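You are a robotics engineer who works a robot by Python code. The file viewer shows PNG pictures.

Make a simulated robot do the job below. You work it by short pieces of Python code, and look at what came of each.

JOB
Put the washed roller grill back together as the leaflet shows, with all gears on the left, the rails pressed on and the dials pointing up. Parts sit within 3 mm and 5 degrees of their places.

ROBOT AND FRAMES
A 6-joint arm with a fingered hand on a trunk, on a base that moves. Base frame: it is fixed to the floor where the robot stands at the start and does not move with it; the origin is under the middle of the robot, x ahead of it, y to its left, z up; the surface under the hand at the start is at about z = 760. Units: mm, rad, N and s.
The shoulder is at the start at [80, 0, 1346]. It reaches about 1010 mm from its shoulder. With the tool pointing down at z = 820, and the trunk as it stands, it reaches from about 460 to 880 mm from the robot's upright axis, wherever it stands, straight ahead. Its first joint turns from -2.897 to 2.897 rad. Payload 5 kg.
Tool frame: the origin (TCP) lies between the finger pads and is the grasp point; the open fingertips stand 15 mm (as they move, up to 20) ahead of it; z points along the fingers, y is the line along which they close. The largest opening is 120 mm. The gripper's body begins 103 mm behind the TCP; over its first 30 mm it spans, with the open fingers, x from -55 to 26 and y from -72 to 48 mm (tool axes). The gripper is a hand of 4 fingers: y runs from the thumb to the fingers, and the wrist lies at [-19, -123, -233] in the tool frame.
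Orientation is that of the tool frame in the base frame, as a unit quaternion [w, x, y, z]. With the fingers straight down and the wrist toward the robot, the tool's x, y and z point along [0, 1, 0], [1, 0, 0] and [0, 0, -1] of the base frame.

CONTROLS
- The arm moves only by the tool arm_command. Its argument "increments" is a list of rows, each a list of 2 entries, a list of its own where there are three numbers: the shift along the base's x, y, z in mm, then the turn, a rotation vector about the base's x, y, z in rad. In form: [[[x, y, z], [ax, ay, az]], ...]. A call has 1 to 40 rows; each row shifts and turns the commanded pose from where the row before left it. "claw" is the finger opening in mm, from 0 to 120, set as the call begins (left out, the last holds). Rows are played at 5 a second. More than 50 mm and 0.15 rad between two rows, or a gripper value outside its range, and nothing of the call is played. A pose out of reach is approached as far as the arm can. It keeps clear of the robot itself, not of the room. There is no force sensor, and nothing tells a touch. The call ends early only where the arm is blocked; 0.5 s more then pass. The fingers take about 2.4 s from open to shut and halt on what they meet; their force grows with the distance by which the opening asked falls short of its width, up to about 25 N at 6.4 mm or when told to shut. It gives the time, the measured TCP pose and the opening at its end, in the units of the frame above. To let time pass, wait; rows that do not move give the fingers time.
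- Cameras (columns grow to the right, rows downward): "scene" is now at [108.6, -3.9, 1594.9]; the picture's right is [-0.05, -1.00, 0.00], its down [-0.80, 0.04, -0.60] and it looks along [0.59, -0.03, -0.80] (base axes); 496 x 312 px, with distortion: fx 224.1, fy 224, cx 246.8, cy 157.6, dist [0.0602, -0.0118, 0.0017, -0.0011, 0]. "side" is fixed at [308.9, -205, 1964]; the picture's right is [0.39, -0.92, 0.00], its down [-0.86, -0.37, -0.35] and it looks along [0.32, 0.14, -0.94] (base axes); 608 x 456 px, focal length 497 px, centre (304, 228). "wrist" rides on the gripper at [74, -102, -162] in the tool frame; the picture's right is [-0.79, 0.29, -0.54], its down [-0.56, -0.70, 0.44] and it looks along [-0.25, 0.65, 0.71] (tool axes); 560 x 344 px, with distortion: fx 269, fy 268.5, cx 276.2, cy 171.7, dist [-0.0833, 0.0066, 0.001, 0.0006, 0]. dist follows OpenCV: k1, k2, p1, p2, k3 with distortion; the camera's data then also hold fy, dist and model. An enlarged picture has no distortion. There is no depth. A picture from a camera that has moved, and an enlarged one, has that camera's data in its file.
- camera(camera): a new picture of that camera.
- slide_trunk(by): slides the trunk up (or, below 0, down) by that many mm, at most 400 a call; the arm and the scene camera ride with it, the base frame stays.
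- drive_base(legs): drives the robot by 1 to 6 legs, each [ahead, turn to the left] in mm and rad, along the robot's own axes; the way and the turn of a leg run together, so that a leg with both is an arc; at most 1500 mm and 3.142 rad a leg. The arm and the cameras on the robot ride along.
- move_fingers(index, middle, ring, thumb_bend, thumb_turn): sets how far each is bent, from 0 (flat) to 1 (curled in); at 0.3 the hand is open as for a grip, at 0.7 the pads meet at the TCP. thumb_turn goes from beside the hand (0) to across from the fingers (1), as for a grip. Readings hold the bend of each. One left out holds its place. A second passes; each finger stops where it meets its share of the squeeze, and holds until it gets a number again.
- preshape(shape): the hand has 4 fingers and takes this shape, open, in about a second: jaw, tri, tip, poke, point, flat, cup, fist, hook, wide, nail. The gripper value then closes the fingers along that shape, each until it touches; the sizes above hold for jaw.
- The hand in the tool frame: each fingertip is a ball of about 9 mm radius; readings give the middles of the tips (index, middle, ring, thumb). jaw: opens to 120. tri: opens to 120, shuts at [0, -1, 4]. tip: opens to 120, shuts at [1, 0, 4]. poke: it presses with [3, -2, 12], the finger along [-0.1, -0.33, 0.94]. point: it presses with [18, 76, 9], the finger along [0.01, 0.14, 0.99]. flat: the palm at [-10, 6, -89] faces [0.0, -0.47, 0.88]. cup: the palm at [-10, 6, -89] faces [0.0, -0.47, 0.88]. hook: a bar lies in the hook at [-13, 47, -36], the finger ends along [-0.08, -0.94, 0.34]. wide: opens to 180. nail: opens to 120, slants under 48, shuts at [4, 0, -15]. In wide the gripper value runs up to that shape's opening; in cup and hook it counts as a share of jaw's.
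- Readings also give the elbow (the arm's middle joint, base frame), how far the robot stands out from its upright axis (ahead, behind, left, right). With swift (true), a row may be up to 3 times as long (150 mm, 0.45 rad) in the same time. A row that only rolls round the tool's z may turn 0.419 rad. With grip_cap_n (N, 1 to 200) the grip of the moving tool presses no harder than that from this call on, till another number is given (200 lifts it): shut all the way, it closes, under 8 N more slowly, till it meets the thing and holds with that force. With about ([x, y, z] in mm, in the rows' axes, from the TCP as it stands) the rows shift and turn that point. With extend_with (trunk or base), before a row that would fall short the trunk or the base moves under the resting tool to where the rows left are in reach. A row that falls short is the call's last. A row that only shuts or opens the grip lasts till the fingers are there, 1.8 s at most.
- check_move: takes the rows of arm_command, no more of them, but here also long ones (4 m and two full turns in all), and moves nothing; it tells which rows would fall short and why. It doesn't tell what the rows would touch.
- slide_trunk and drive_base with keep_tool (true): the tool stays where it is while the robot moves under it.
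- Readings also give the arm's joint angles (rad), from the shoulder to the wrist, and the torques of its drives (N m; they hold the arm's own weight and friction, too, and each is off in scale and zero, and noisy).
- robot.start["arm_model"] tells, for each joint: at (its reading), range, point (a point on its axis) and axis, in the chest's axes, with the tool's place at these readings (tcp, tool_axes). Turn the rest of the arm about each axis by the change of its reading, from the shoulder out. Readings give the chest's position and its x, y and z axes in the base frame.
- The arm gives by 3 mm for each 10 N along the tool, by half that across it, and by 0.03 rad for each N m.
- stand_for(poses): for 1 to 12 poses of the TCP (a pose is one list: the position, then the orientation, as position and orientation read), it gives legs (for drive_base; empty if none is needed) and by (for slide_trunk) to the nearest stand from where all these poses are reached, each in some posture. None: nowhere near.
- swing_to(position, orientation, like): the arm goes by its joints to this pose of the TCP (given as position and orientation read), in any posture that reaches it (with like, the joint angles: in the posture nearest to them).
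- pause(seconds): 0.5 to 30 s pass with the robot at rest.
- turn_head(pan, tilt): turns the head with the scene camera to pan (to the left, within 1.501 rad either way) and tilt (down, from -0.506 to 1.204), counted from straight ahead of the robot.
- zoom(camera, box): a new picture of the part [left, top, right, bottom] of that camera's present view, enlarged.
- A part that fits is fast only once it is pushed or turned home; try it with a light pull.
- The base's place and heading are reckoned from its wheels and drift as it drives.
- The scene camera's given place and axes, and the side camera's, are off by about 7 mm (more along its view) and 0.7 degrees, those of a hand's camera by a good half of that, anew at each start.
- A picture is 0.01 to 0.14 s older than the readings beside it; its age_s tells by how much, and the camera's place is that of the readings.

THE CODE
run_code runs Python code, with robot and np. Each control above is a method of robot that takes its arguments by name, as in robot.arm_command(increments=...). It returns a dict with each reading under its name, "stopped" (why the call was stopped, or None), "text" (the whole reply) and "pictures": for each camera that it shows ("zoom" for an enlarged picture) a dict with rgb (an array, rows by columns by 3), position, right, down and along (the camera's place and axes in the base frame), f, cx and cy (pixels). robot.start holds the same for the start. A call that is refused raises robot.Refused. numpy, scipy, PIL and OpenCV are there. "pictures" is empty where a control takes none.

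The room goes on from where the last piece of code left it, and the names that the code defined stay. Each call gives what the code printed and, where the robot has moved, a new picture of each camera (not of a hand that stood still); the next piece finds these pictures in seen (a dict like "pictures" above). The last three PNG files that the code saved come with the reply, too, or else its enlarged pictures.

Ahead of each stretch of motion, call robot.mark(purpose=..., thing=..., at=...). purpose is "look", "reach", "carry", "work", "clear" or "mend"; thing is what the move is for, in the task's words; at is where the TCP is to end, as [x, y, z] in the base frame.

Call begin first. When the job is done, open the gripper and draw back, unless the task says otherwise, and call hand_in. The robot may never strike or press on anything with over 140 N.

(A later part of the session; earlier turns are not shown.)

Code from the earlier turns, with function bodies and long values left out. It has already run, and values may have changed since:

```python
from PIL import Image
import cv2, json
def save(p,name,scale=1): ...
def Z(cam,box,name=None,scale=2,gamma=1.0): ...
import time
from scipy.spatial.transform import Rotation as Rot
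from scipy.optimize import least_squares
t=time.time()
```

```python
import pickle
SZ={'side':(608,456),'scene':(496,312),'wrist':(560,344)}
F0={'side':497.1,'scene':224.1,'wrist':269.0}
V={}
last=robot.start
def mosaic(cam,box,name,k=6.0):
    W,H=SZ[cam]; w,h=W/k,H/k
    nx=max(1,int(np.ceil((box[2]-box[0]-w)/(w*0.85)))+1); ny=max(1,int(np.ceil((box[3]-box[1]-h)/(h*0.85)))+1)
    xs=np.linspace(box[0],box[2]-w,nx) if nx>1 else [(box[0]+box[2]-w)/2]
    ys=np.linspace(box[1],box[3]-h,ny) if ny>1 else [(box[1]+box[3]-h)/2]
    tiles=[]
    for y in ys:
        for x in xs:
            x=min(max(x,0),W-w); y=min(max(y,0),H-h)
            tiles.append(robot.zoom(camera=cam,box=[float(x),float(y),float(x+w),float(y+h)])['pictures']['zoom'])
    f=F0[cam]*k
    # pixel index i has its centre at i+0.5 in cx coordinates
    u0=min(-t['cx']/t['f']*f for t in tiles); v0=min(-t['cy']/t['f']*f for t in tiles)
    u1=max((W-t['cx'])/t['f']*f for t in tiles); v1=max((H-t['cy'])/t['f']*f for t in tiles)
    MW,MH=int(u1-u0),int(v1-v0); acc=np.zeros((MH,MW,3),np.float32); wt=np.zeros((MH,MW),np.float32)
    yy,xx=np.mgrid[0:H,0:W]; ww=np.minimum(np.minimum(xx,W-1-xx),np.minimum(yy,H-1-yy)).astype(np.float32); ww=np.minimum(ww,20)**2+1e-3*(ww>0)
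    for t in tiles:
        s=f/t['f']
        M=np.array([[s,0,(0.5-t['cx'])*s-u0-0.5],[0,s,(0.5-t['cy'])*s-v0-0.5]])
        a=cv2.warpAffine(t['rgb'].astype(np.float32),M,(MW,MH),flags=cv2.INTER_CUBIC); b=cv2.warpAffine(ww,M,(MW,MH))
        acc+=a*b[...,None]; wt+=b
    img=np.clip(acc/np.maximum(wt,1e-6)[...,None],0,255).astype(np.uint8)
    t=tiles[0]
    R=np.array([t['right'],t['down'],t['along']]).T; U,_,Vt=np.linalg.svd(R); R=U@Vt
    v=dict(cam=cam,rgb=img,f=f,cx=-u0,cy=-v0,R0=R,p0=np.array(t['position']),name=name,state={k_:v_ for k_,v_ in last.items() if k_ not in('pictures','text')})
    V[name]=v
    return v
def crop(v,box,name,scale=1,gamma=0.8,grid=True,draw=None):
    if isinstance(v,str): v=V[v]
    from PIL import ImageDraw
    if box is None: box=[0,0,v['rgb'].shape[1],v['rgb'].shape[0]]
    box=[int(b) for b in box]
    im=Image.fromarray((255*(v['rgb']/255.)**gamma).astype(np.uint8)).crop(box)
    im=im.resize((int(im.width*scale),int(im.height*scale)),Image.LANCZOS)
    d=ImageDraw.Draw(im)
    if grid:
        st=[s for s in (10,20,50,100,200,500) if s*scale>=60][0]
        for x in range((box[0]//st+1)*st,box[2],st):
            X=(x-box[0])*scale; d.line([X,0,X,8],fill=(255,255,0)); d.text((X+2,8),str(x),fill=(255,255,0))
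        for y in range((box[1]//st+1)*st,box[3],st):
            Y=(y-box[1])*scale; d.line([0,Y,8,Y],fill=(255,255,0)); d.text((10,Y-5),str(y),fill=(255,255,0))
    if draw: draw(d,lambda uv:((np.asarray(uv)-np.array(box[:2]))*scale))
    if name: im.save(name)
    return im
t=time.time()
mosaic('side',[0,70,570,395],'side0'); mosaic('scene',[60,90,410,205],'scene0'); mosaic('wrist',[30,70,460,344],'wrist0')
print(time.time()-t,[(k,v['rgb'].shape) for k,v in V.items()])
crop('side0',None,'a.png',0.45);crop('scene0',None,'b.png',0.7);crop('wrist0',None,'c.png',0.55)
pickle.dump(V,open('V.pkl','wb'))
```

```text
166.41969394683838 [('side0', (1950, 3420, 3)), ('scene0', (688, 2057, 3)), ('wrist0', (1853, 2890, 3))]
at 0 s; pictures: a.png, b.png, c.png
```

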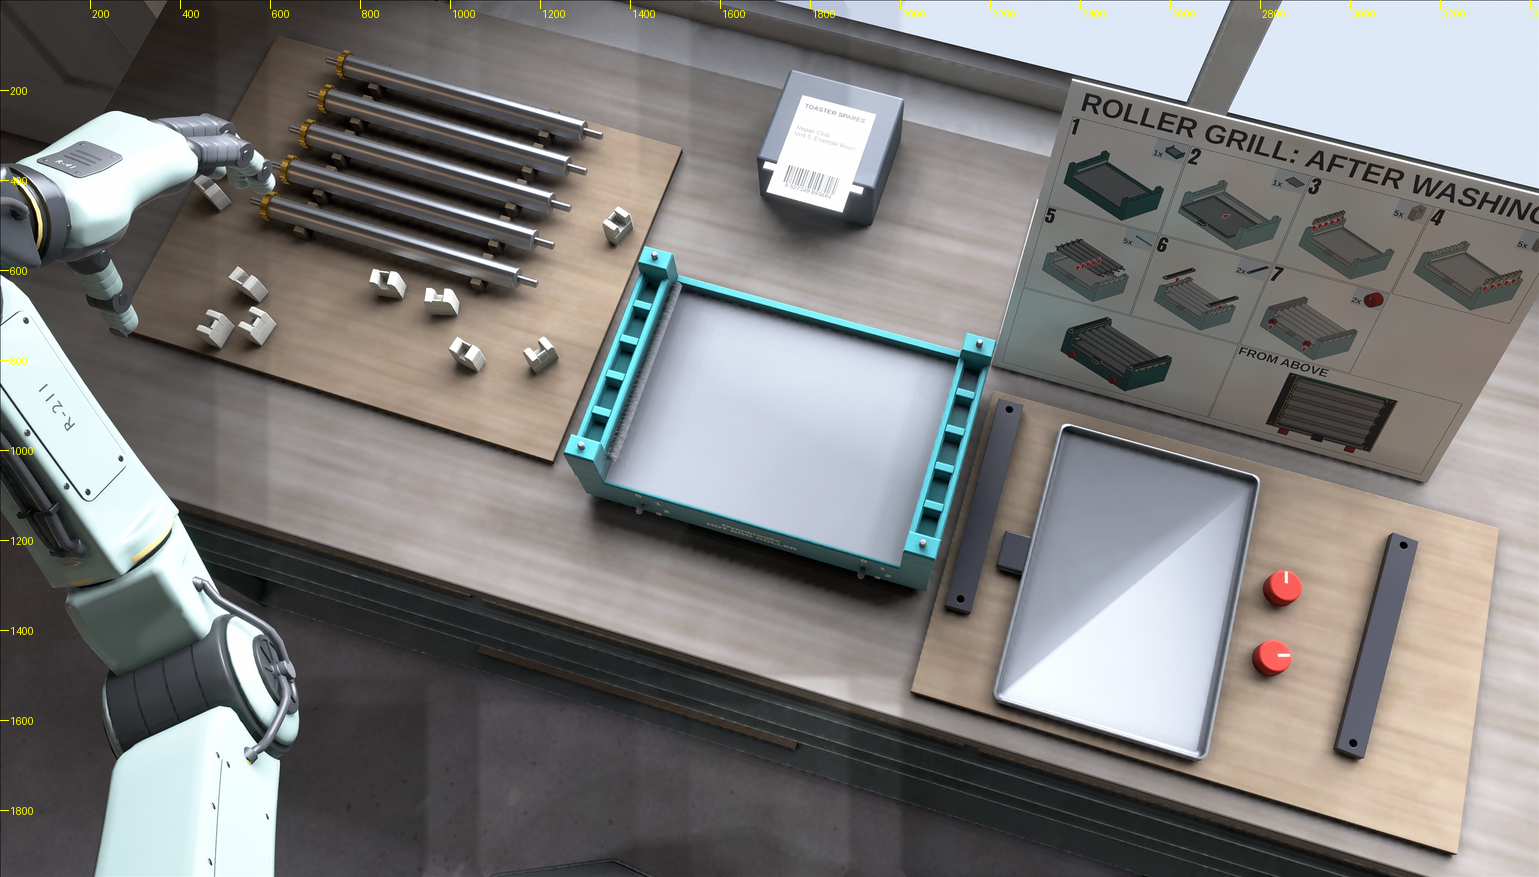

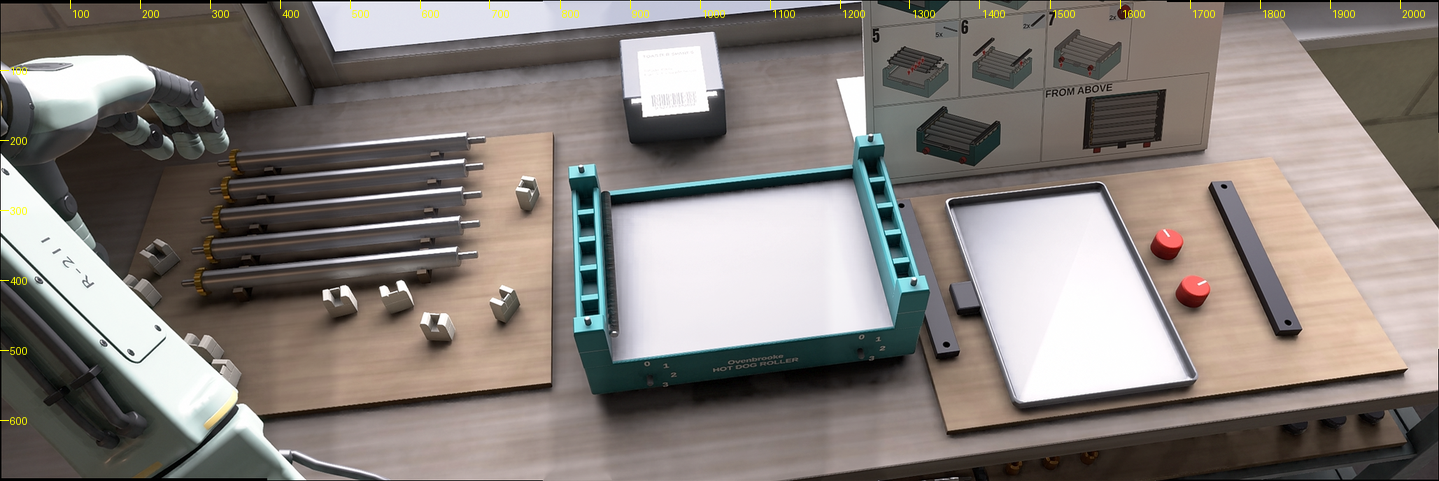

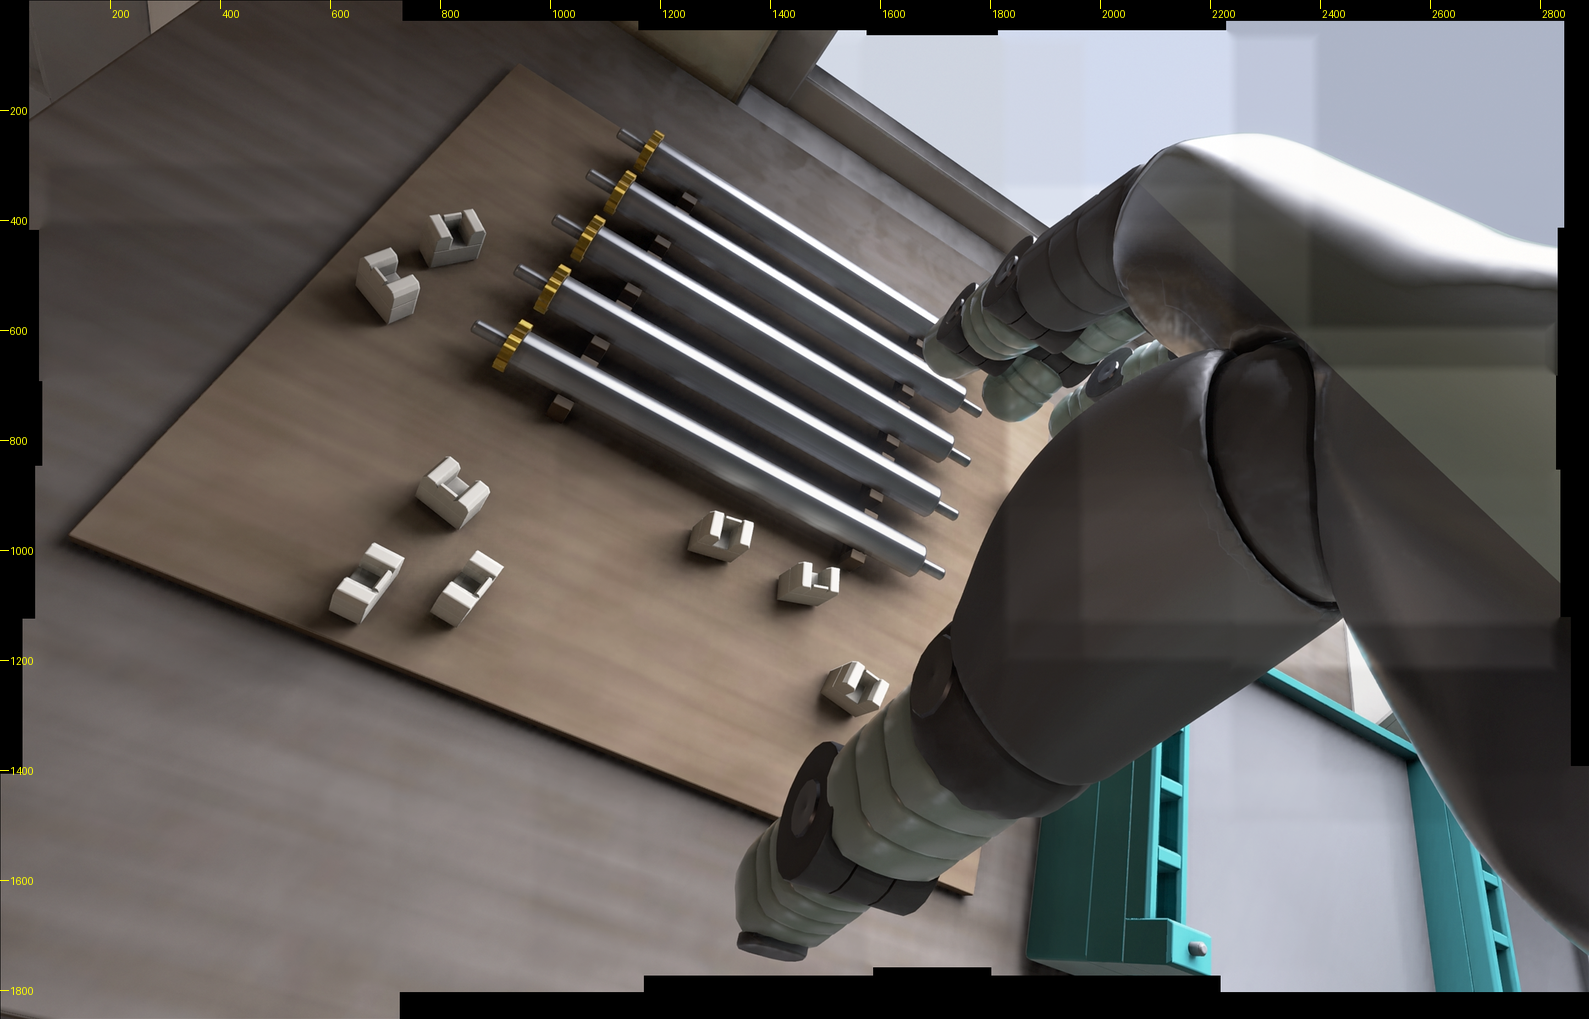

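```python
from PIL import ImageDraw
OBS={}
def montage(view,pts,name,r=25,scale=5,cols=5,gamma=0.8,cross=True):
    ks=list(pts); n=len(ks); S=2*r*scale; rows=(n+cols-1)//cols
    out=Image.new('RGB',(cols*S,rows*S))
    v=V[view]
    for i,k in enumerate(ks):
        u,w=pts[k]
        M=np.array([[scale,0,(0.5-u)*scale+S/2-0.5],[0,scale,(0.5-w)*scale+S/2-0.5]])
        a=cv2.warpAffine(v['rgb'],M,(S,S),flags=cv2.INTER_CUBIC)
        im=Image.fromarray((255*(a/255.)**gamma).astype(np.uint8)); d=ImageDraw.Draw(im)
        c=S/2
        if cross:
            for a_,b_ in((4,12),(-12,-4)):
                d.line([c+a_,c,c+b_,c],fill=(255,0,0)); d.line([c,c+a_,c,c+b_],fill=(255,0,0))
        d.text((3,3),f"{k} {u:.1f},{w:.1f}",fill=(255,255,0)); d.rectangle([0,0,S-1,S-1],outline=(0,0,0))
        out.paste(im,((i%cols)*S,(i//cols)*S))
    out.save(name)
def sc(d,s): return {k:(v[0]/s,v[1]/s) for k,v in d.items()}
OBS['side0']=sc(dict(mLbl=(277,35),mLbr=(682,148),mLfr=(552,460),mRfl=(911,690),mRfr=(1456,853),mRbr=(1498,528),mRbl=(996,393),
 pFL=(581,444),pBL=(654,256),pBR=(979,343),pFR=(922,543),r1b=(1009,409),r1f=(960,598),r2b=(1403,545),r2f=(1353,743),
 aR1=(536,283),aR3=(570,207),aR5=(601,135),aL1=(251,201),aL5=(327,60)),0.45)
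OBS['scene0']=sc(dict(mLbl=(167,159),mLbr=(553,132),mLfr=(551,383),mRfl=(947,431),mRfr=(1407,369),mRbr=(1273,157),
 pFL=(588,319),pBL=(581,167),pBR=(871,136),pFR=(913,280),r1b=(901,205),r1f=(945,344),r2b=(1223,186),r2f=(1289,323),
 aR1=(477,255),aR3=(480,195),aR5=(484,140),aL1=(182,282),aL5=(219,163)),0.7)
OBS['wrist0']=sc(dict(mLbl=(518,64),mLfl=(69,535),mLfr=(973,893),pFL=(1203,949),aR1=(942,575),aR3=(968,462),aL1=(475,326),aL5=(620,133)),0.55)
montage('side0',OBS['side0'],'a.png');montage('scene0',OBS['scene0'],'b.png');montage('wrist0',OBS['wrist0'],'c.png')
```

```text
at 0 s; pictures: a.png, b.png, c.png
```

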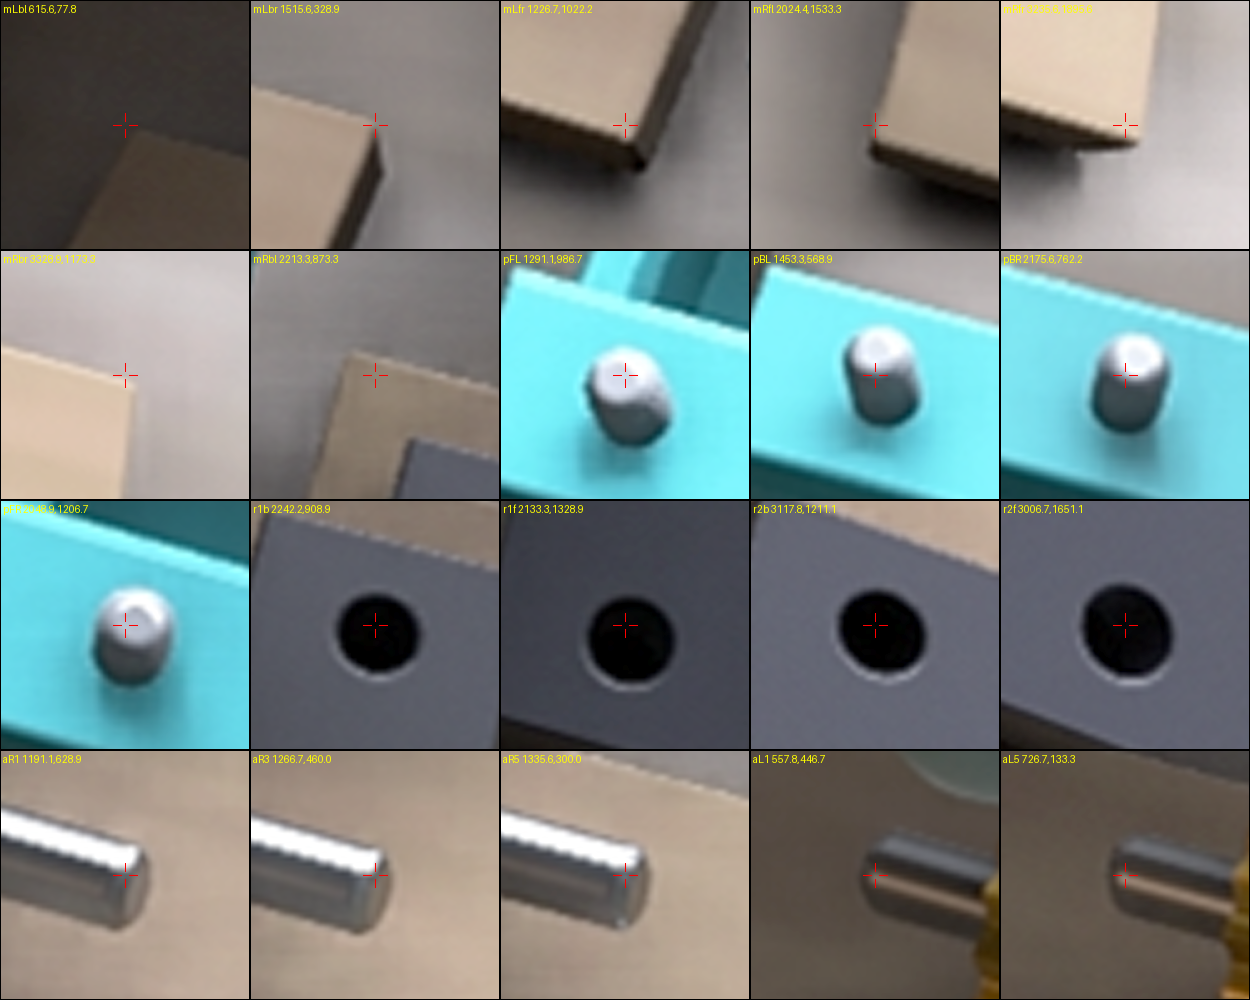

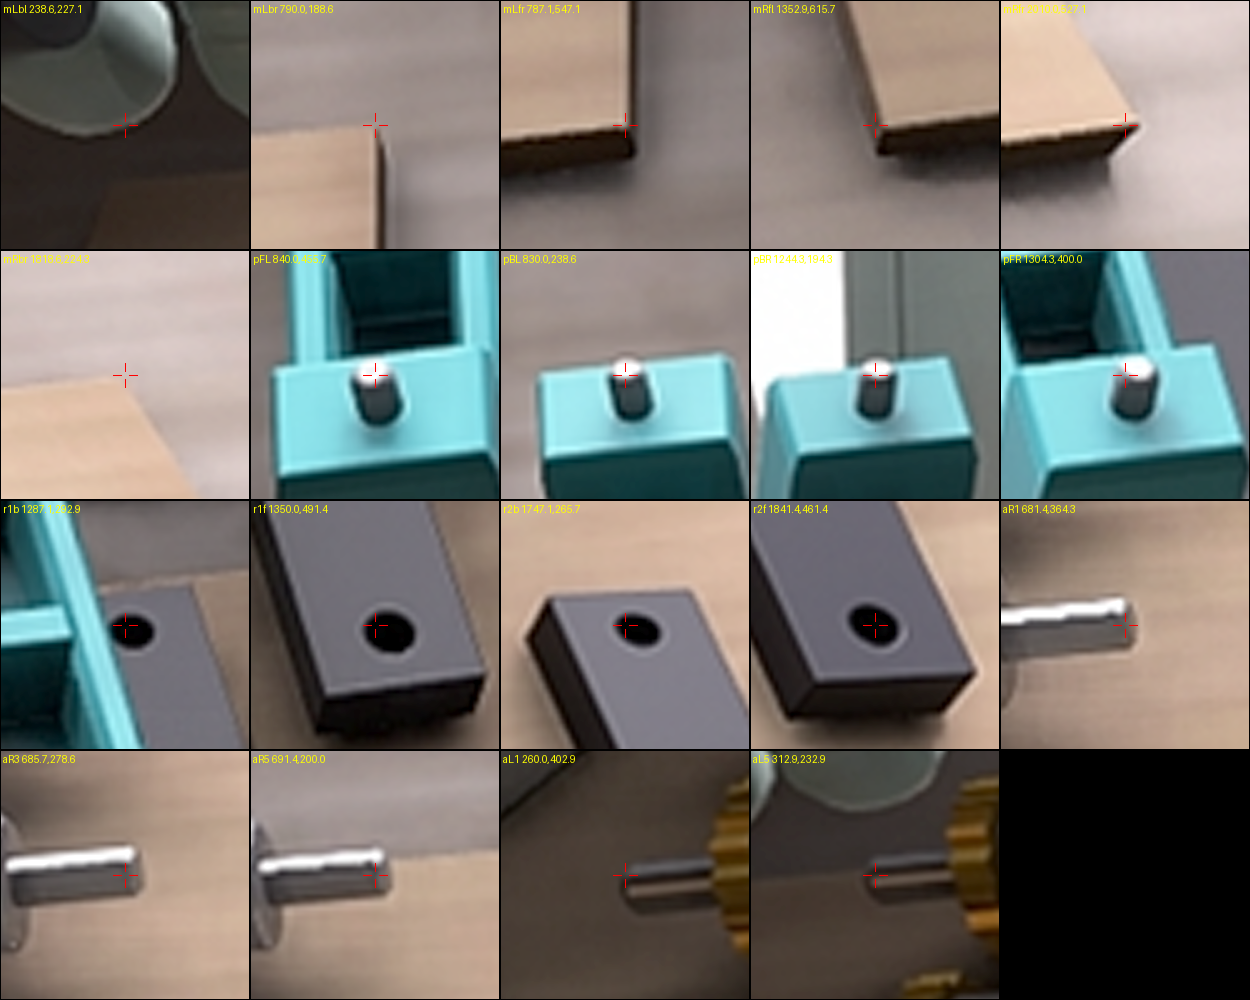

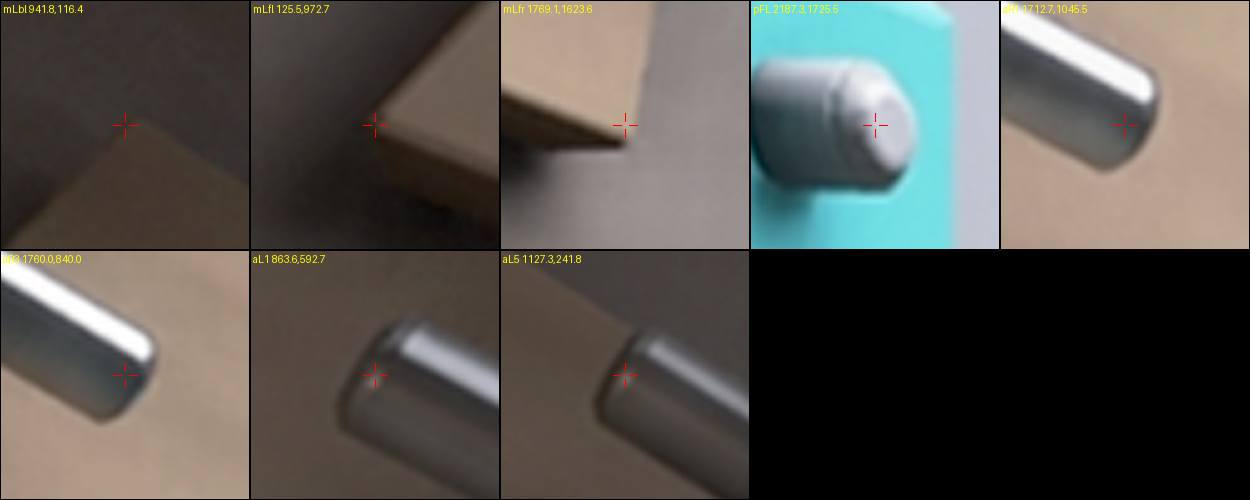

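```python
def fix(view,d,r=25,scale=5,O=None):
    S=2*r*scale; O=OBS[view] if O is None else O
    for k,(mx,my) in d.items():
        u,w=O[k]; O[k]=(u+((mx%S)-S/2)/scale,w+((my%S)-S/2)/scale)
fix('side0',dict(mLbl=(133,129),mLbr=(376,119),mLfr=(632,143),mRfl=(871,144),mRfr=(1140,142),mRbr=(136,384),mRbl=(347,352),pFL=(620,377),pBL=(876,351),pBR=(1138,357),pFR=(136,617),
  r1b=(378,634),r1f=(631,641),r2b=(882,633),r2f=(1127,632),aR1=(134,891),aR3=(376,894),aR5=(636,889),aL1=(872,870),aL5=(1118,870)))
fix('scene0',dict(mLbl=(108,182),mLbr=(377,127),mLfr=(630,126),mRfl=(880,128),mRfr=(1140,124),mRbr=(116,377),pFL=(373,373),pBL=(627,369),pBR=(877,369),pFR=(1137,369),
  r1b=(131,631),r1f=(389,632),r2b=(638,630),r2f=(875,626),aR1=(1131,625),aR3=(138,871),aR5=(386,873),aL1=(623,888),aL5=(869,881)))
fix('wrist0',dict(mLbl=(137,116),mLfl=(372,121),mLfr=(628,143),pFL=(887,134),aR1=(1131,124),aR3=(128,375),aL1=(372,369),aL5=(620,371)))
CAL={c:np.zeros(6) for c in SZ}   # camera-frame offsets: t (mm), r (rad)
VOFF={}
def campose(v,cal=None,voff=None):
    if isinstance(v,str): v=V[v]
    c=(cal or CAL)[v['cam']]; R=v['R0']@Rot.from_rotvec(c[3:]).as_matrix(); p=v['p0']+v['R0']@c[:3]
    o=(VOFF if voff is None else voff).get(v['name'])
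    if o is not None:
        R=Rot.from_rotvec(o[3:]).as_matrix()@R; p=p+o[:3]
    return R,p
def proj(v,P,cal=None,voff=None):
    if isinstance(v,str): v=V[v]
    R,p=campose(v,cal,voff); q=(np.asarray(P,float)-p)@R
    return np.stack([v['cx']+v['f']*q[...,0]/q[...,2],v['cy']+v['f']*q[...,1]/q[...,2]],-1)
def ray(v,uv):
    if isinstance(v,str): v=V[v]
    R,p=campose(v); d=R@np.array([(uv[0]-v['cx'])/v['f'],(uv[1]-v['cy'])/v['f'],1]); return p,d/np.linalg.norm(d)
def onz(v,uv,z):
    p,d=ray(v,uv); return p+d*(z-p[2])/d[2]
def tri(obs):
    A=np.zeros((3,3));b=np.zeros(3)
    for v,uv in obs.items():
        p,d=ray(v,uv); M=np.eye(3)-np.outer(d,d); A+=M;b+=M@p
    return np.linalg.solve(A,b)
PT={}
EXTRA=[]  # functions (P,cal,voff)->residual list
def BA(verbose=True,sig=0.7):
    names=sorted({k for o in OBS.values() for k in o}); names=[k for k in names if sum(k in o for o in OBS.values())>=2]
    P0=np.array([tri({v:o[k] for v,o in OBS.items() if k in o}) for k in names])
    cams=list(SZ); vs=[v for v in OBS if V[v]['cam']!='side']
    def unpack(x):
        cal={c:x[6*i:6*i+6]*np.array([1,1,1,1e-3,1e-3,1e-3]) for i,c in enumerate(cams)}
        vo={v:x[18+6*i:24+6*i]*np.array([1,1,1,1e-3,1e-3,1e-3]) for i,v in enumerate(vs)}
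        P=dict(zip(names,x[18+6*len(vs):].reshape(-1,3))); return cal,vo,P
    def res(x,rep=False):
        cal,vo,P=unpack(x); r=[]
        for v,o in OBS.items():
            ks=[k for k in o if k in P]
            if not ks: continue
            e=proj(v,np.array([P[k] for k in ks]),cal,vo)-np.array([o[k] for k in ks])
            s=sig*(2.0 if V[v]['cam']=='wrist' else 1)*np.array([2.0 if k[0]=='a' else 1 for k in ks])[:,None]
            r.append((e/s).ravel())
            if rep: print(v,'rms',np.sqrt((e**2).mean()).round(2),{k:tuple(np.round(a,1)) for k,a in zip(ks,e) if np.abs(a).max()>1.5})
        for c in cams:
            m=0.6 if c=='wrist' else 1
            r.append(cal[c]/(m*np.array([4,4,6,.007,.007,.007])))
        for v in vs: r.append(vo[v]/np.array([.4,.4,.4,.001,.001,.001]))
        for f in EXTRA: r.append(np.atleast_1d(f(P,cal,vo)).ravel())
        return np.concatenate(r)
    x0=np.concatenate([np.concatenate([CAL[c]*np.array([1,1,1,1e3,1e3,1e3]) for c in cams]),np.zeros(6*len(vs)),P0.ravel()])
    s=least_squares(res,x0,loss='soft_l1',f_scale=2.0)
    cal,vo,P=unpack(s.x); CAL.update(cal); VOFF.update(vo); PT.update(P)
    if verbose:
        res(s.x,True)
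        C=np.linalg.inv(s.jac.T@s.jac); sd=np.sqrt(np.diag(C))
        for i,c in enumerate(cams): print(c,s.x[6*i:6*i+6],'sd',sd[6*i:6*i+6])
        for v in vs: print(v,vo[v]*np.array([1,1,1,1e3,1e3,1e3]))
        for k,d in zip(names,sd[18+6*len(vs):].reshape(-1,3)): print(k,P[k],d)
def lev(P,cal,vo):
    r=[]
    for grp,s in ((['mLbl','mLbr','mLfr','mLfl','mRfl','mRfr','mRbr','mRbl'],.3),(['pFL','pFR','pBL','pBR'],.2),(['r1b','r1f','r2b','r2f'],.3),(['aR1','aR3','aR5','aL1','aL5'],.4)):
        z=np.array([P[k][2] for k in grp if k in P]); r+=list((z-z.mean())/s)
    return r
EXTRA[:]=[lev]
BA()
```

```text
side0 rms 0.16 {}
scene0 rms 0.34 {}
wrist0 rms 0.8 {'aL1': (np.float64(-1.9), np.float64(-1.2))}
side [ 0.31  0.07 -0.27  3.98  1.23  7.03] sd [3.12 3.12 4.61 2.83 2.78 3.69]
scene [-0.17  8.35  2.68  0.81 -7.41 -7.94] sd [2.61 2.86 3.34 2.44 2.67 3.21]
wrist [ 1.3  -1.77 -0.4  -0.92  1.33 -3.39] sd [2.45 2.4  3.13 3.47 3.67 2.96]
scene0 [-0.04  0.   -0.04  0.02 -0.02  0.19]
wrist0 [ 0.04 -0.    0.04 -0.18  0.04  0.07]
aL1 [724.72 591.87 783.89] [4.   3.57 4.58]
aL5 [901.53 607.47 783.82] [4.84 3.86 4.59]
aR1 [751.67 283.72 783.76] [3.88 2.87 4.58]
aR3 [840.23 291.57 783.74] [4.28 3.   4.59]
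aR5 [928.65 299.12 783.78] [4.76 3.18 4.59]
mLbl [918.95 685.98 763.3 ] [5.11 4.26 4.67]
mLbr [959.29 225.   763.28] [4.99 3.19 4.66]
mLfr [598.08 193.05 763.32] [3.39 2.71 4.64]
mRbr [ 878.29 -648.55  763.29] [5.77 6.47 4.66]
mRfl [ 526.89 -198.91  763.31] [3.56 3.66 4.66]
mRfr [ 578.05 -679.75  763.34] [4.69 6.43 4.66]
pBL [782.76 158.22 883.85] [3.89 2.8  4.07]
pBR [ 815.02 -144.22  883.83] [4.27 3.55 4.07]
pFL [592.23 138.09 883.84] [3.19 2.61 4.07]
pFR [ 624.33 -164.03  883.83] [3.53 3.41 4.07]
r1b [ 809.58 -188.44  775.24] [4.51 3.84 4.68]
r1f [ 619.28 -210.46  775.24] [3.79 3.74 4.68]
r2b [ 822.91 -567.24  775.25] [5.29 5.88 4.68]
r2f [ 631.21 -570.3   775.25] [4.54 5.73 4.68]
at 0 s; pictures: none, as the robot has not moved
```

```python
crop('side0',[1230,840,1560,1180],'a.png',3.5);crop('scene0',[800,380,1020,580],'b.png',5);crop('wrist0',[1840,1300,2260,1800],'c.png',2.2)
```

```text
at 0 s; pictures: a.png, b.png, c.png
```

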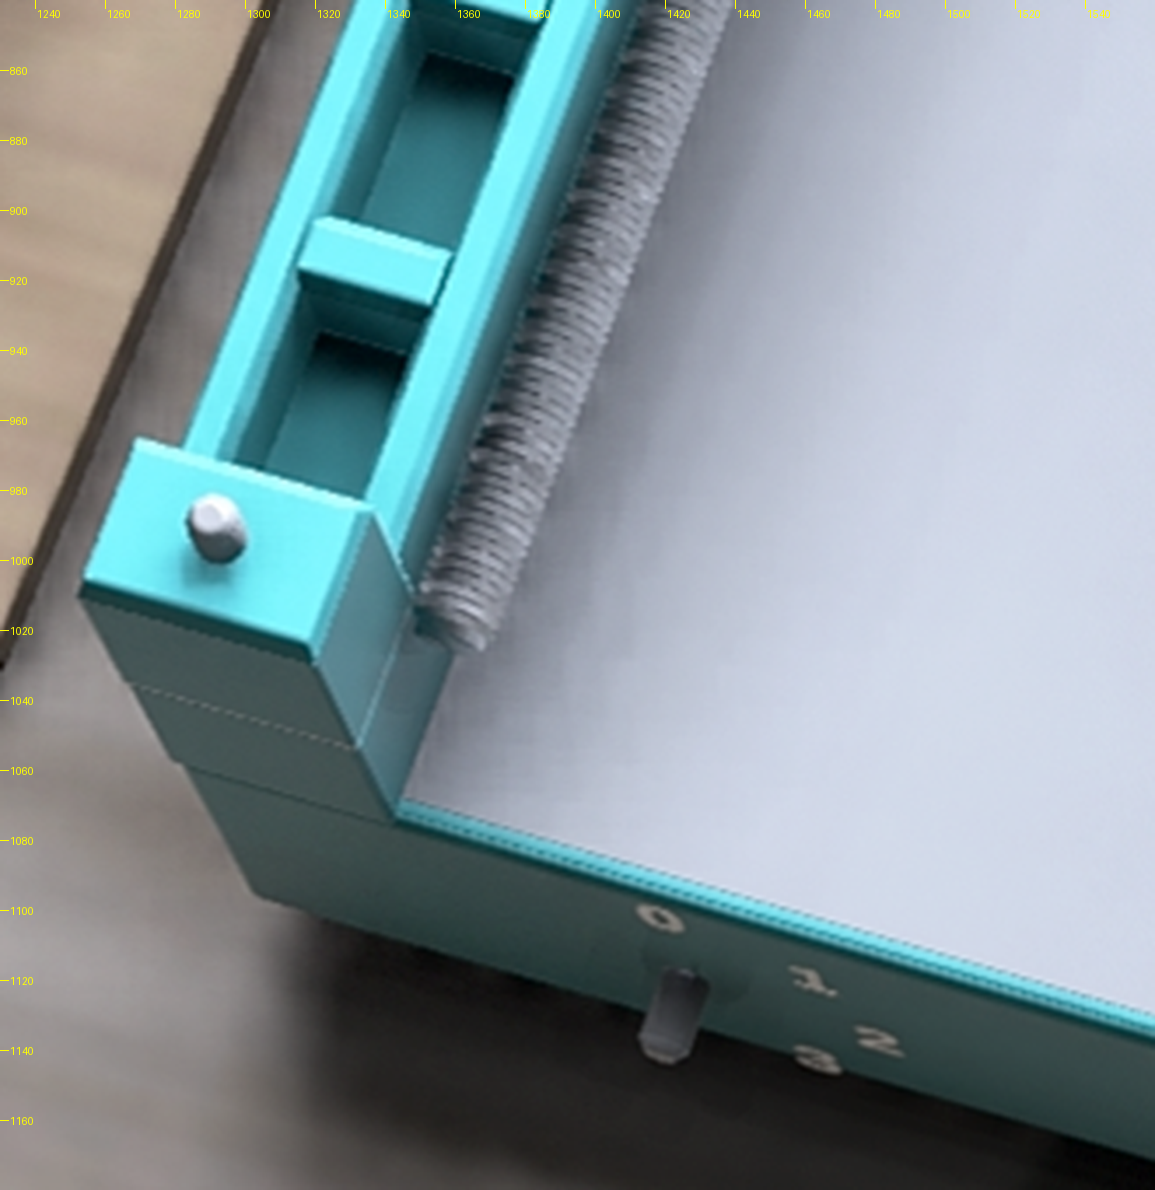

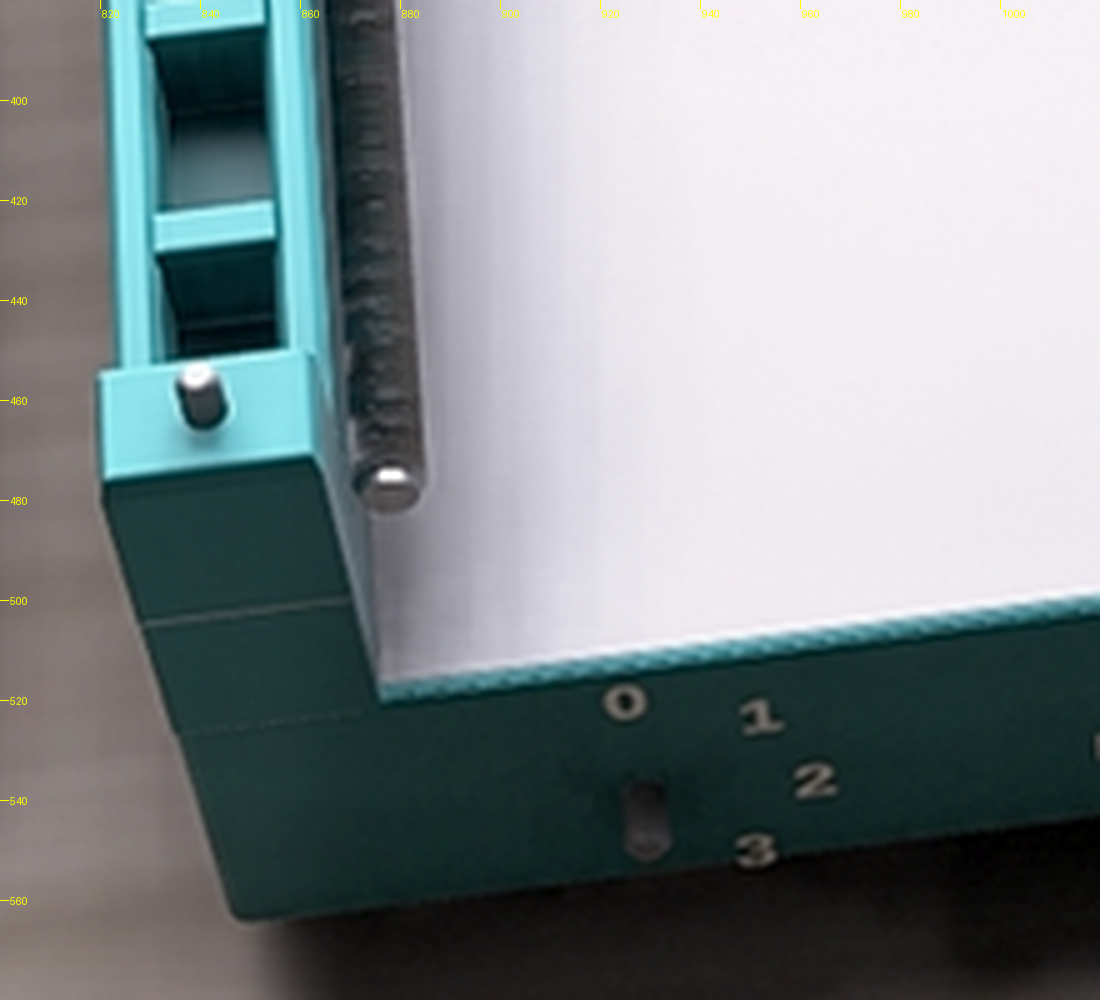

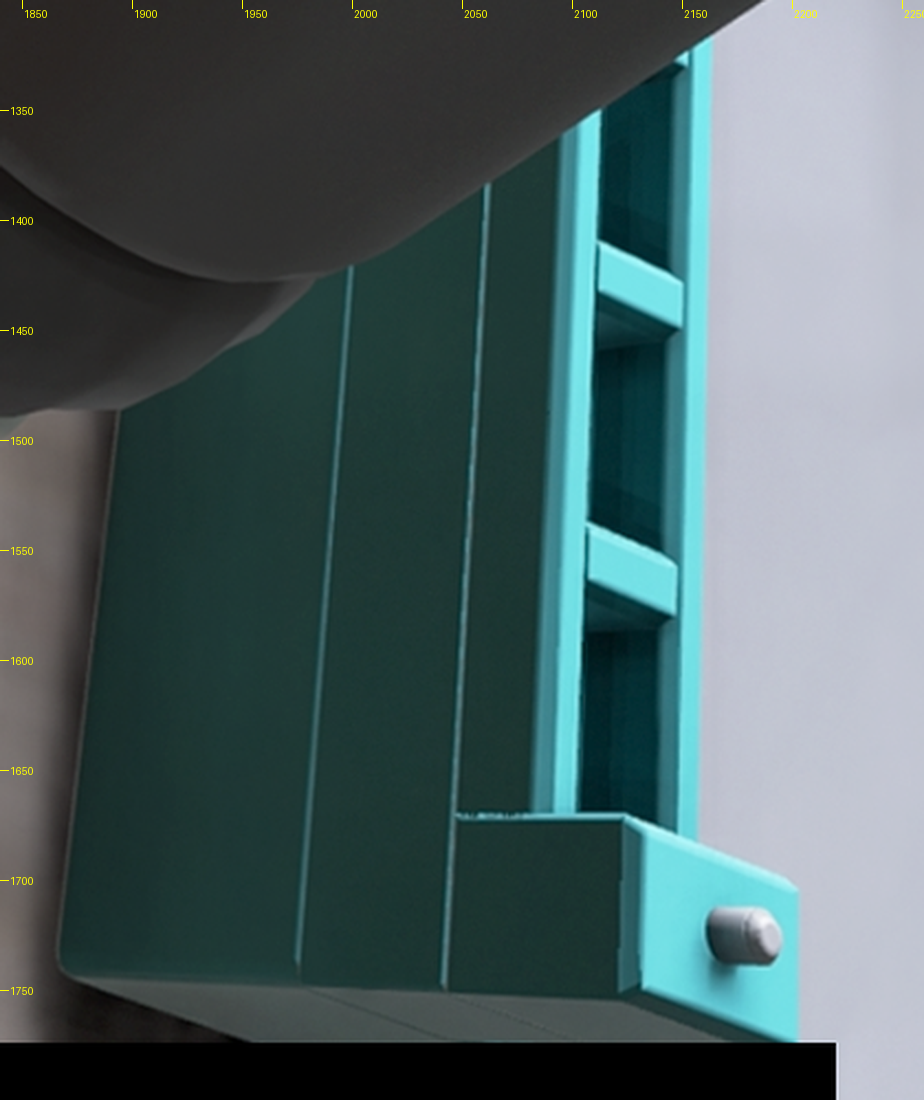

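```python
crop('side0',[1860,1050,2340,1400],'a.png',3);crop('scene0',[1190,330,1460,540],'b.png',5);crop('side0',[2740,1230,2940,1530],'c.png',3.5)
```

```text
at 0 s; pictures: a.png, b.png, c.png
```

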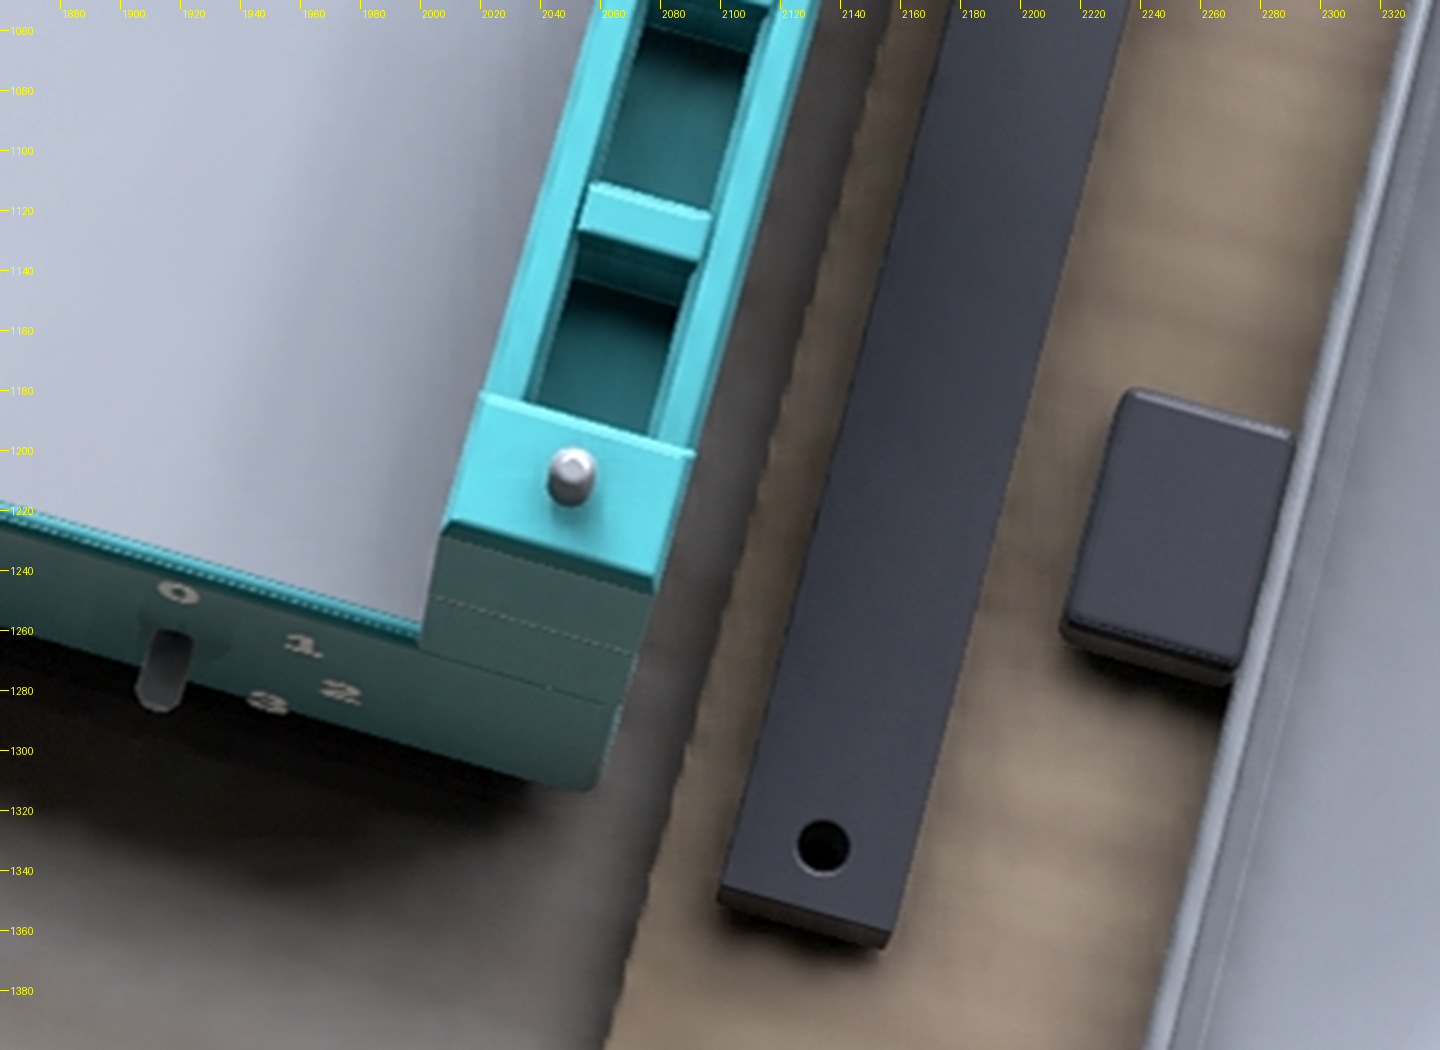

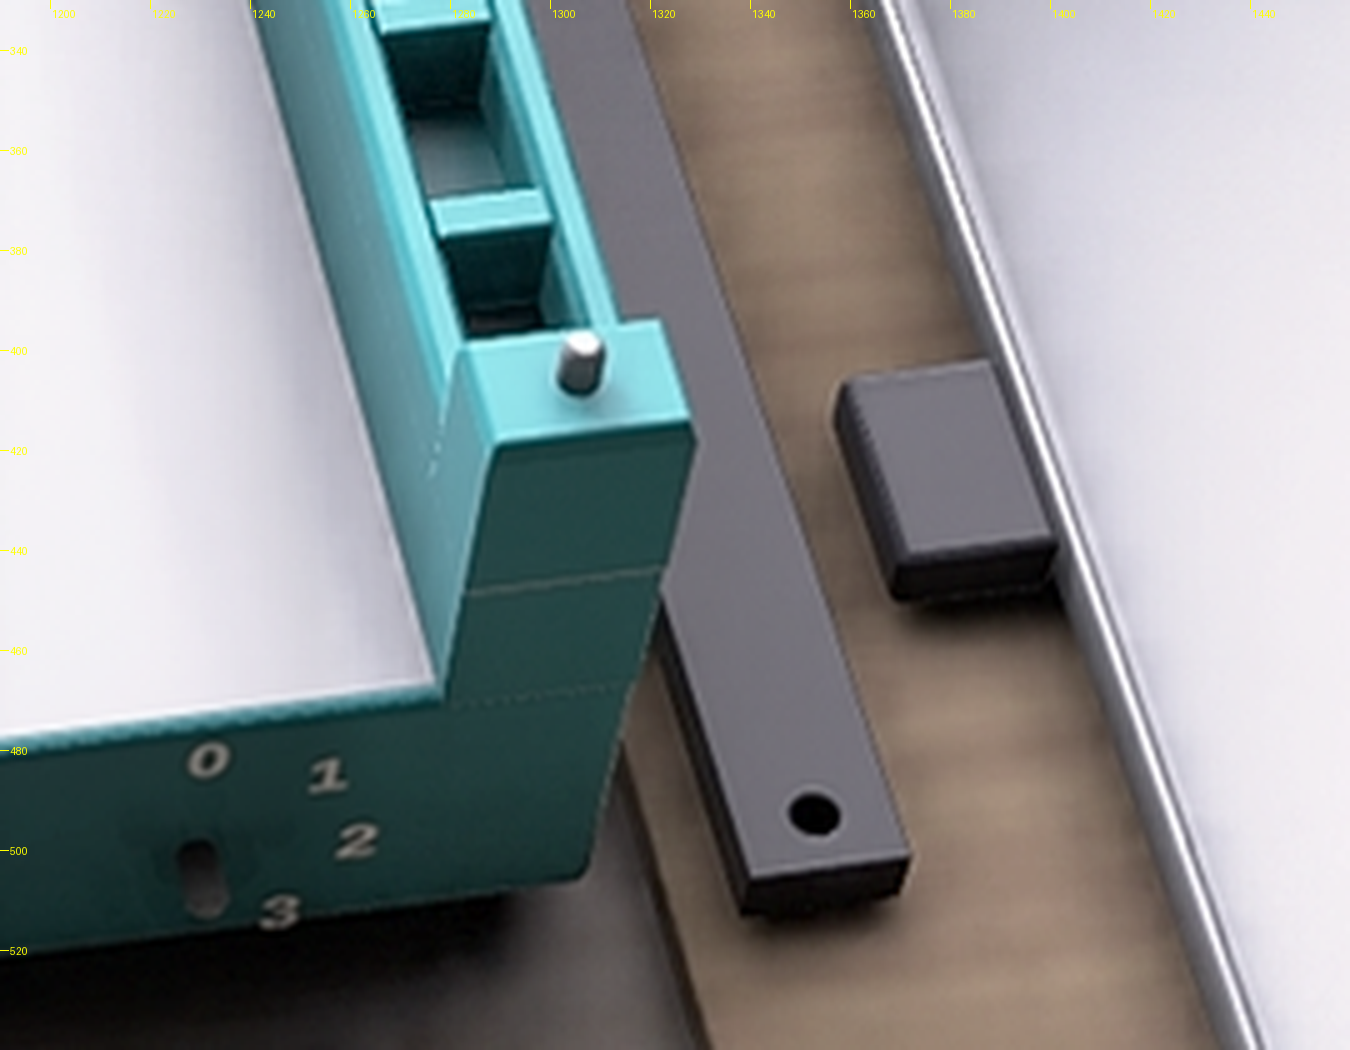

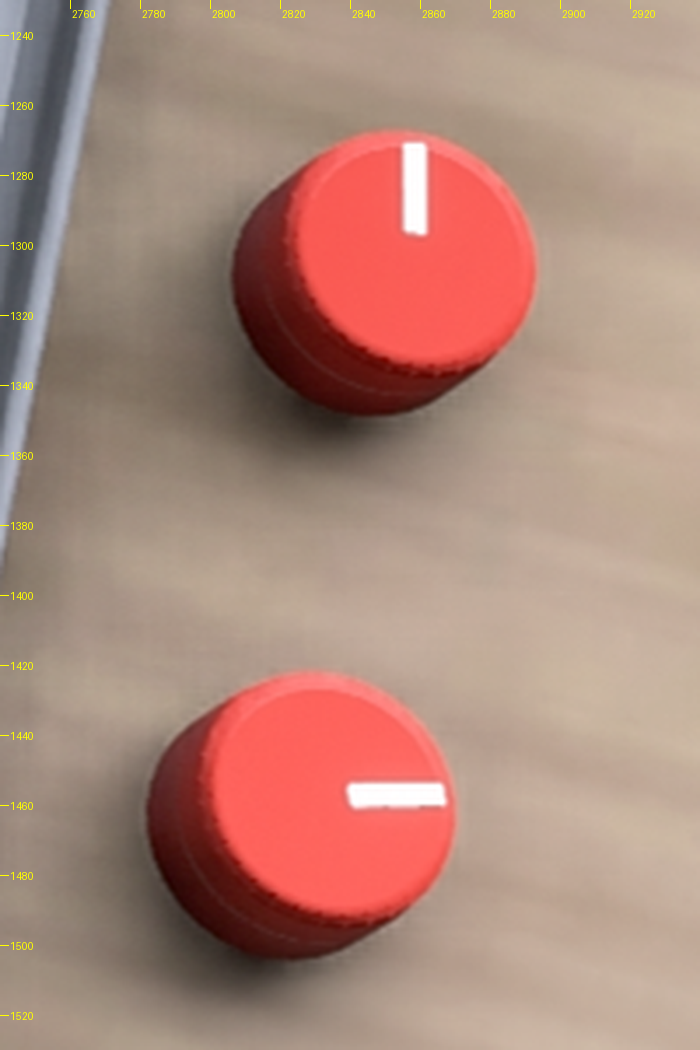

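```python
def Rz(a): return Rot.from_rotvec([0,0,a]).as_matrix()
def gframe():
    global G0,GA,GR
    p=[PT[k] for k in('pFL','pFR','pBL','pBR')]; c=np.mean(p,0)
    ex=(p[2]+p[3]-p[0]-p[1]); ey=(p[0]+p[2]-p[1]-p[3])
    GA=0.3*np.arctan2(ex[1],ex[0])+0.7*np.arctan2(-ey[0],ey[1]); GR=Rz(GA)
    G0=np.array([c[0],c[1],c[2]-124.5])
gframe(); print(G0,np.degrees(GA))
def toG(P): return (np.asarray(P)-G0)@GR
def frG(g): return G0+np.asarray(g,float)@GR.T
def cc(box,s): return lambda x,y:(box[0]+x/s,box[1]+y/s)
A=cc([1230,840],3.5);B=cc([800,380],5);C=cc([1840,1300],2.2)
def show(n,o):
    P=tri(o); print(n,toG(P),[np.round(proj(v,P)-uv,1) for v,uv in o.items()]); return P
show('post top fl',{'side0':A(83,578),'scene0':B(105,477)})
show('post top fr',{'side0':A(308,644),'scene0':B(308,455)})
show('post top bl',{'side0':A(137,437),'scene0':B(101,370)})
show('post top br',{'side0':A(362,503),'scene0':B(305,348)})
show('floor front',{'side0':A(399,800),'scene0':B(379,683)})
show('div1 fl',{'side0':A(299,268),'scene0':B(154,252)})
show('div1 fr',{'side0':A(433,307),'scene0':B(276,238)})
show('div1 bl',{'side0':A(316,222),'scene0':B(153,215)})
show('div1 br',{'side0':A(450,261),'scene0':B(273,202)})
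show('pocket1 bottom bl',{'side0':A(318,332),'scene0':B(178,328)})
show('pocket2 bottom bl',{'side0':A(425,53),'scene0':B(173,113)})
show('worm end',{'side0':A(452,630),'scene0':B(387,491)})
show('zero',{'side0':A(660,918),'scene0':B(625,703)})
show('three',{'side0':A(817,1059),'scene0':B(756,851)})
show('shaft tip',{'side0':A(664,1052),'scene0':B(648,848)})
show('shaft base',{'side0':A(686,980),'scene0':B(643,798)})
show('bottom fl',{'side0':A(255,893),'scene0':B(237,918)})
show('line',{'side0':A(357,748),'scene0':B(350,597)})
A=cc([1860,1050],3);B=cc([1190,330],5)
show('R zero',{'side0':A(178,592),'scene0':B(208,761)})
show('R shaft tip',{'side0':A(159,701),'scene0':B(209,906)})
show('R shaft base',{'side0':A(172,642),'scene0':B(197,854)})
show('R floor front',{'side0':A(422,622),'scene0':B(436,682)})
show('R div1 fl',{'side0':A(578,229),'scene0':B(440,238)})
show('R div1 fr',{'side0':A(699,261),'scene0':B(553,224)})
show('handle fl',{'side0':A(1072,615),'scene0':B(904,555)})
show('handle bl',{'side0':A(1130,395),'scene0':B(850,383)})
show('handle fr',{'side0':A(1240,660),'scene0':B(1052,537)})
show('handle bottom fl',{'side0':A(1064,638),'scene0':B(895,600)})
show('rail fl',{'side0':A(722,884),'scene0':B(750,878)})
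show('rail fr',{'side0':A(892,932),'scene0':B(911,854)})
show('rail fr bot',{'side0':A(884,949),'scene0':B(900,896)});
```

```text
[703.59  -2.99 759.34] 6.048332151124104
post top fl [-104.74  164.99  117.59] [array([-0.1, -0. ]), array([0., 0.])]
post top fr [-104.28  139.25  115.99] [array([-0.7, -0.6]), array([0.6, 0.2])]
post top bl [-87.04 165.38 116.19] [array([0.2, 0.2]), array([-0.2, -0.1])]
post top br [-86.79 139.21 115.08] [array([-0.2, -0.2]), array([0.2, 0.1])]
floor front [-103.28  137.83   59.4 ] [array([-0.2, -0.2]), array([0.1, 0.1])]
div1 fl [-57.57 159.97 100.13] [array([-0.3, -0.2]), array([0.2, 0.1])]
div1 fr [-57.66 143.79 100.09] [array([-0.3, -0.3]), array([0.3, 0.1])]
div1 bl [-51.96 159.83 100.84] [array([-0.3, -0.2]), array([0.2, 0.1])]
div1 br [-51.86 143.85 100.33] [array([-0.5, -0.4]), array([0.4, 0.1])]
pocket1 bottom bl [-59.68 159.27  85.39] [array([-0., -0.]), array([0., 0.])]
pocket2 bottom bl [-23.92 158.81  86.38] [array([0.4, 0.3]), array([-0.3, -0.1])]
worm end [-88.77 132.88  83.2 ] [array([-0.3, -0.3]), array([0.2, 0.1])]
zero [-105.97  105.96   51.08] [array([0., 0.]), array([-0., -0.])]
three [-105.83   91.93    8.  ] [array([0.1, 0.1]), array([-0.1, -0. ])]
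shaft tip [-115.09  105.62   27.62] [array([-0.4, -0.4]), array([0.3, 0.1])]
shaft base [-105.68  106.14   25.8 ] [array([0.2, 0.2]), array([-0.2, -0.1])]
bottom fl [-104.75  164.56    5.72] [array([-0.5, -0.5]), array([0.4, 0.2])]
line [-105.37  138.32   84.01] [array([-0.6, -0.5]), array([0.4, 0.2])]
R zero [-106.11 -105.58   51.13] [array([0.1, 0.2]), array([-0.1, -0.1])]
R shaft tip [-114.9  -106.03   27.13] [array([-0.2, -0.2]), array([0.1, 0.1])]
R shaft base [-107.05 -105.67   28.73] [array([0.1, 0.2]), array([-0.1, -0.1])]
R floor front [-102.74 -137.81   58.57] [array([0., 0.]), array([-0., -0.])]
R div1 fl [ -58.02 -144.04  100.3 ] [array([0.2, 0.2]), array([-0.1, -0.1])]
R div1 fr [ -57.53 -160.1    99.73] [array([0.1, 0.2]), array([-0.1, -0.1])]
handle fl [ -65.33 -221.58   18.46] [array([-0.3, -0.5]), array([0.3, 0.2])]
handle bl [ -32.76 -222.02   17.67] [array([0.2, 0.3]), array([-0.2, -0.1])]
handle fr [ -64.09 -245.02   16.19] [array([-0.6, -0.9]), array([0.5, 0.3])]
handle bottom fl [ -65.56 -221.98    7.14] [array([-0.2, -0.3]), array([0.2, 0.1])]
rail fl [-114.62 -185.62   15.58] [array([0., 0.]), array([-0., -0.])]
rail fr [-114.56 -209.21   16.32] [array([-0.1, -0.1]), array([0.1, 0. ])]
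rail fr bot [-114.44 -209.37    5.03] [array([0.2, 0.3]), array([-0.2, -0.1])]
at 0 s; pictures: none, as the robot has not moved
```

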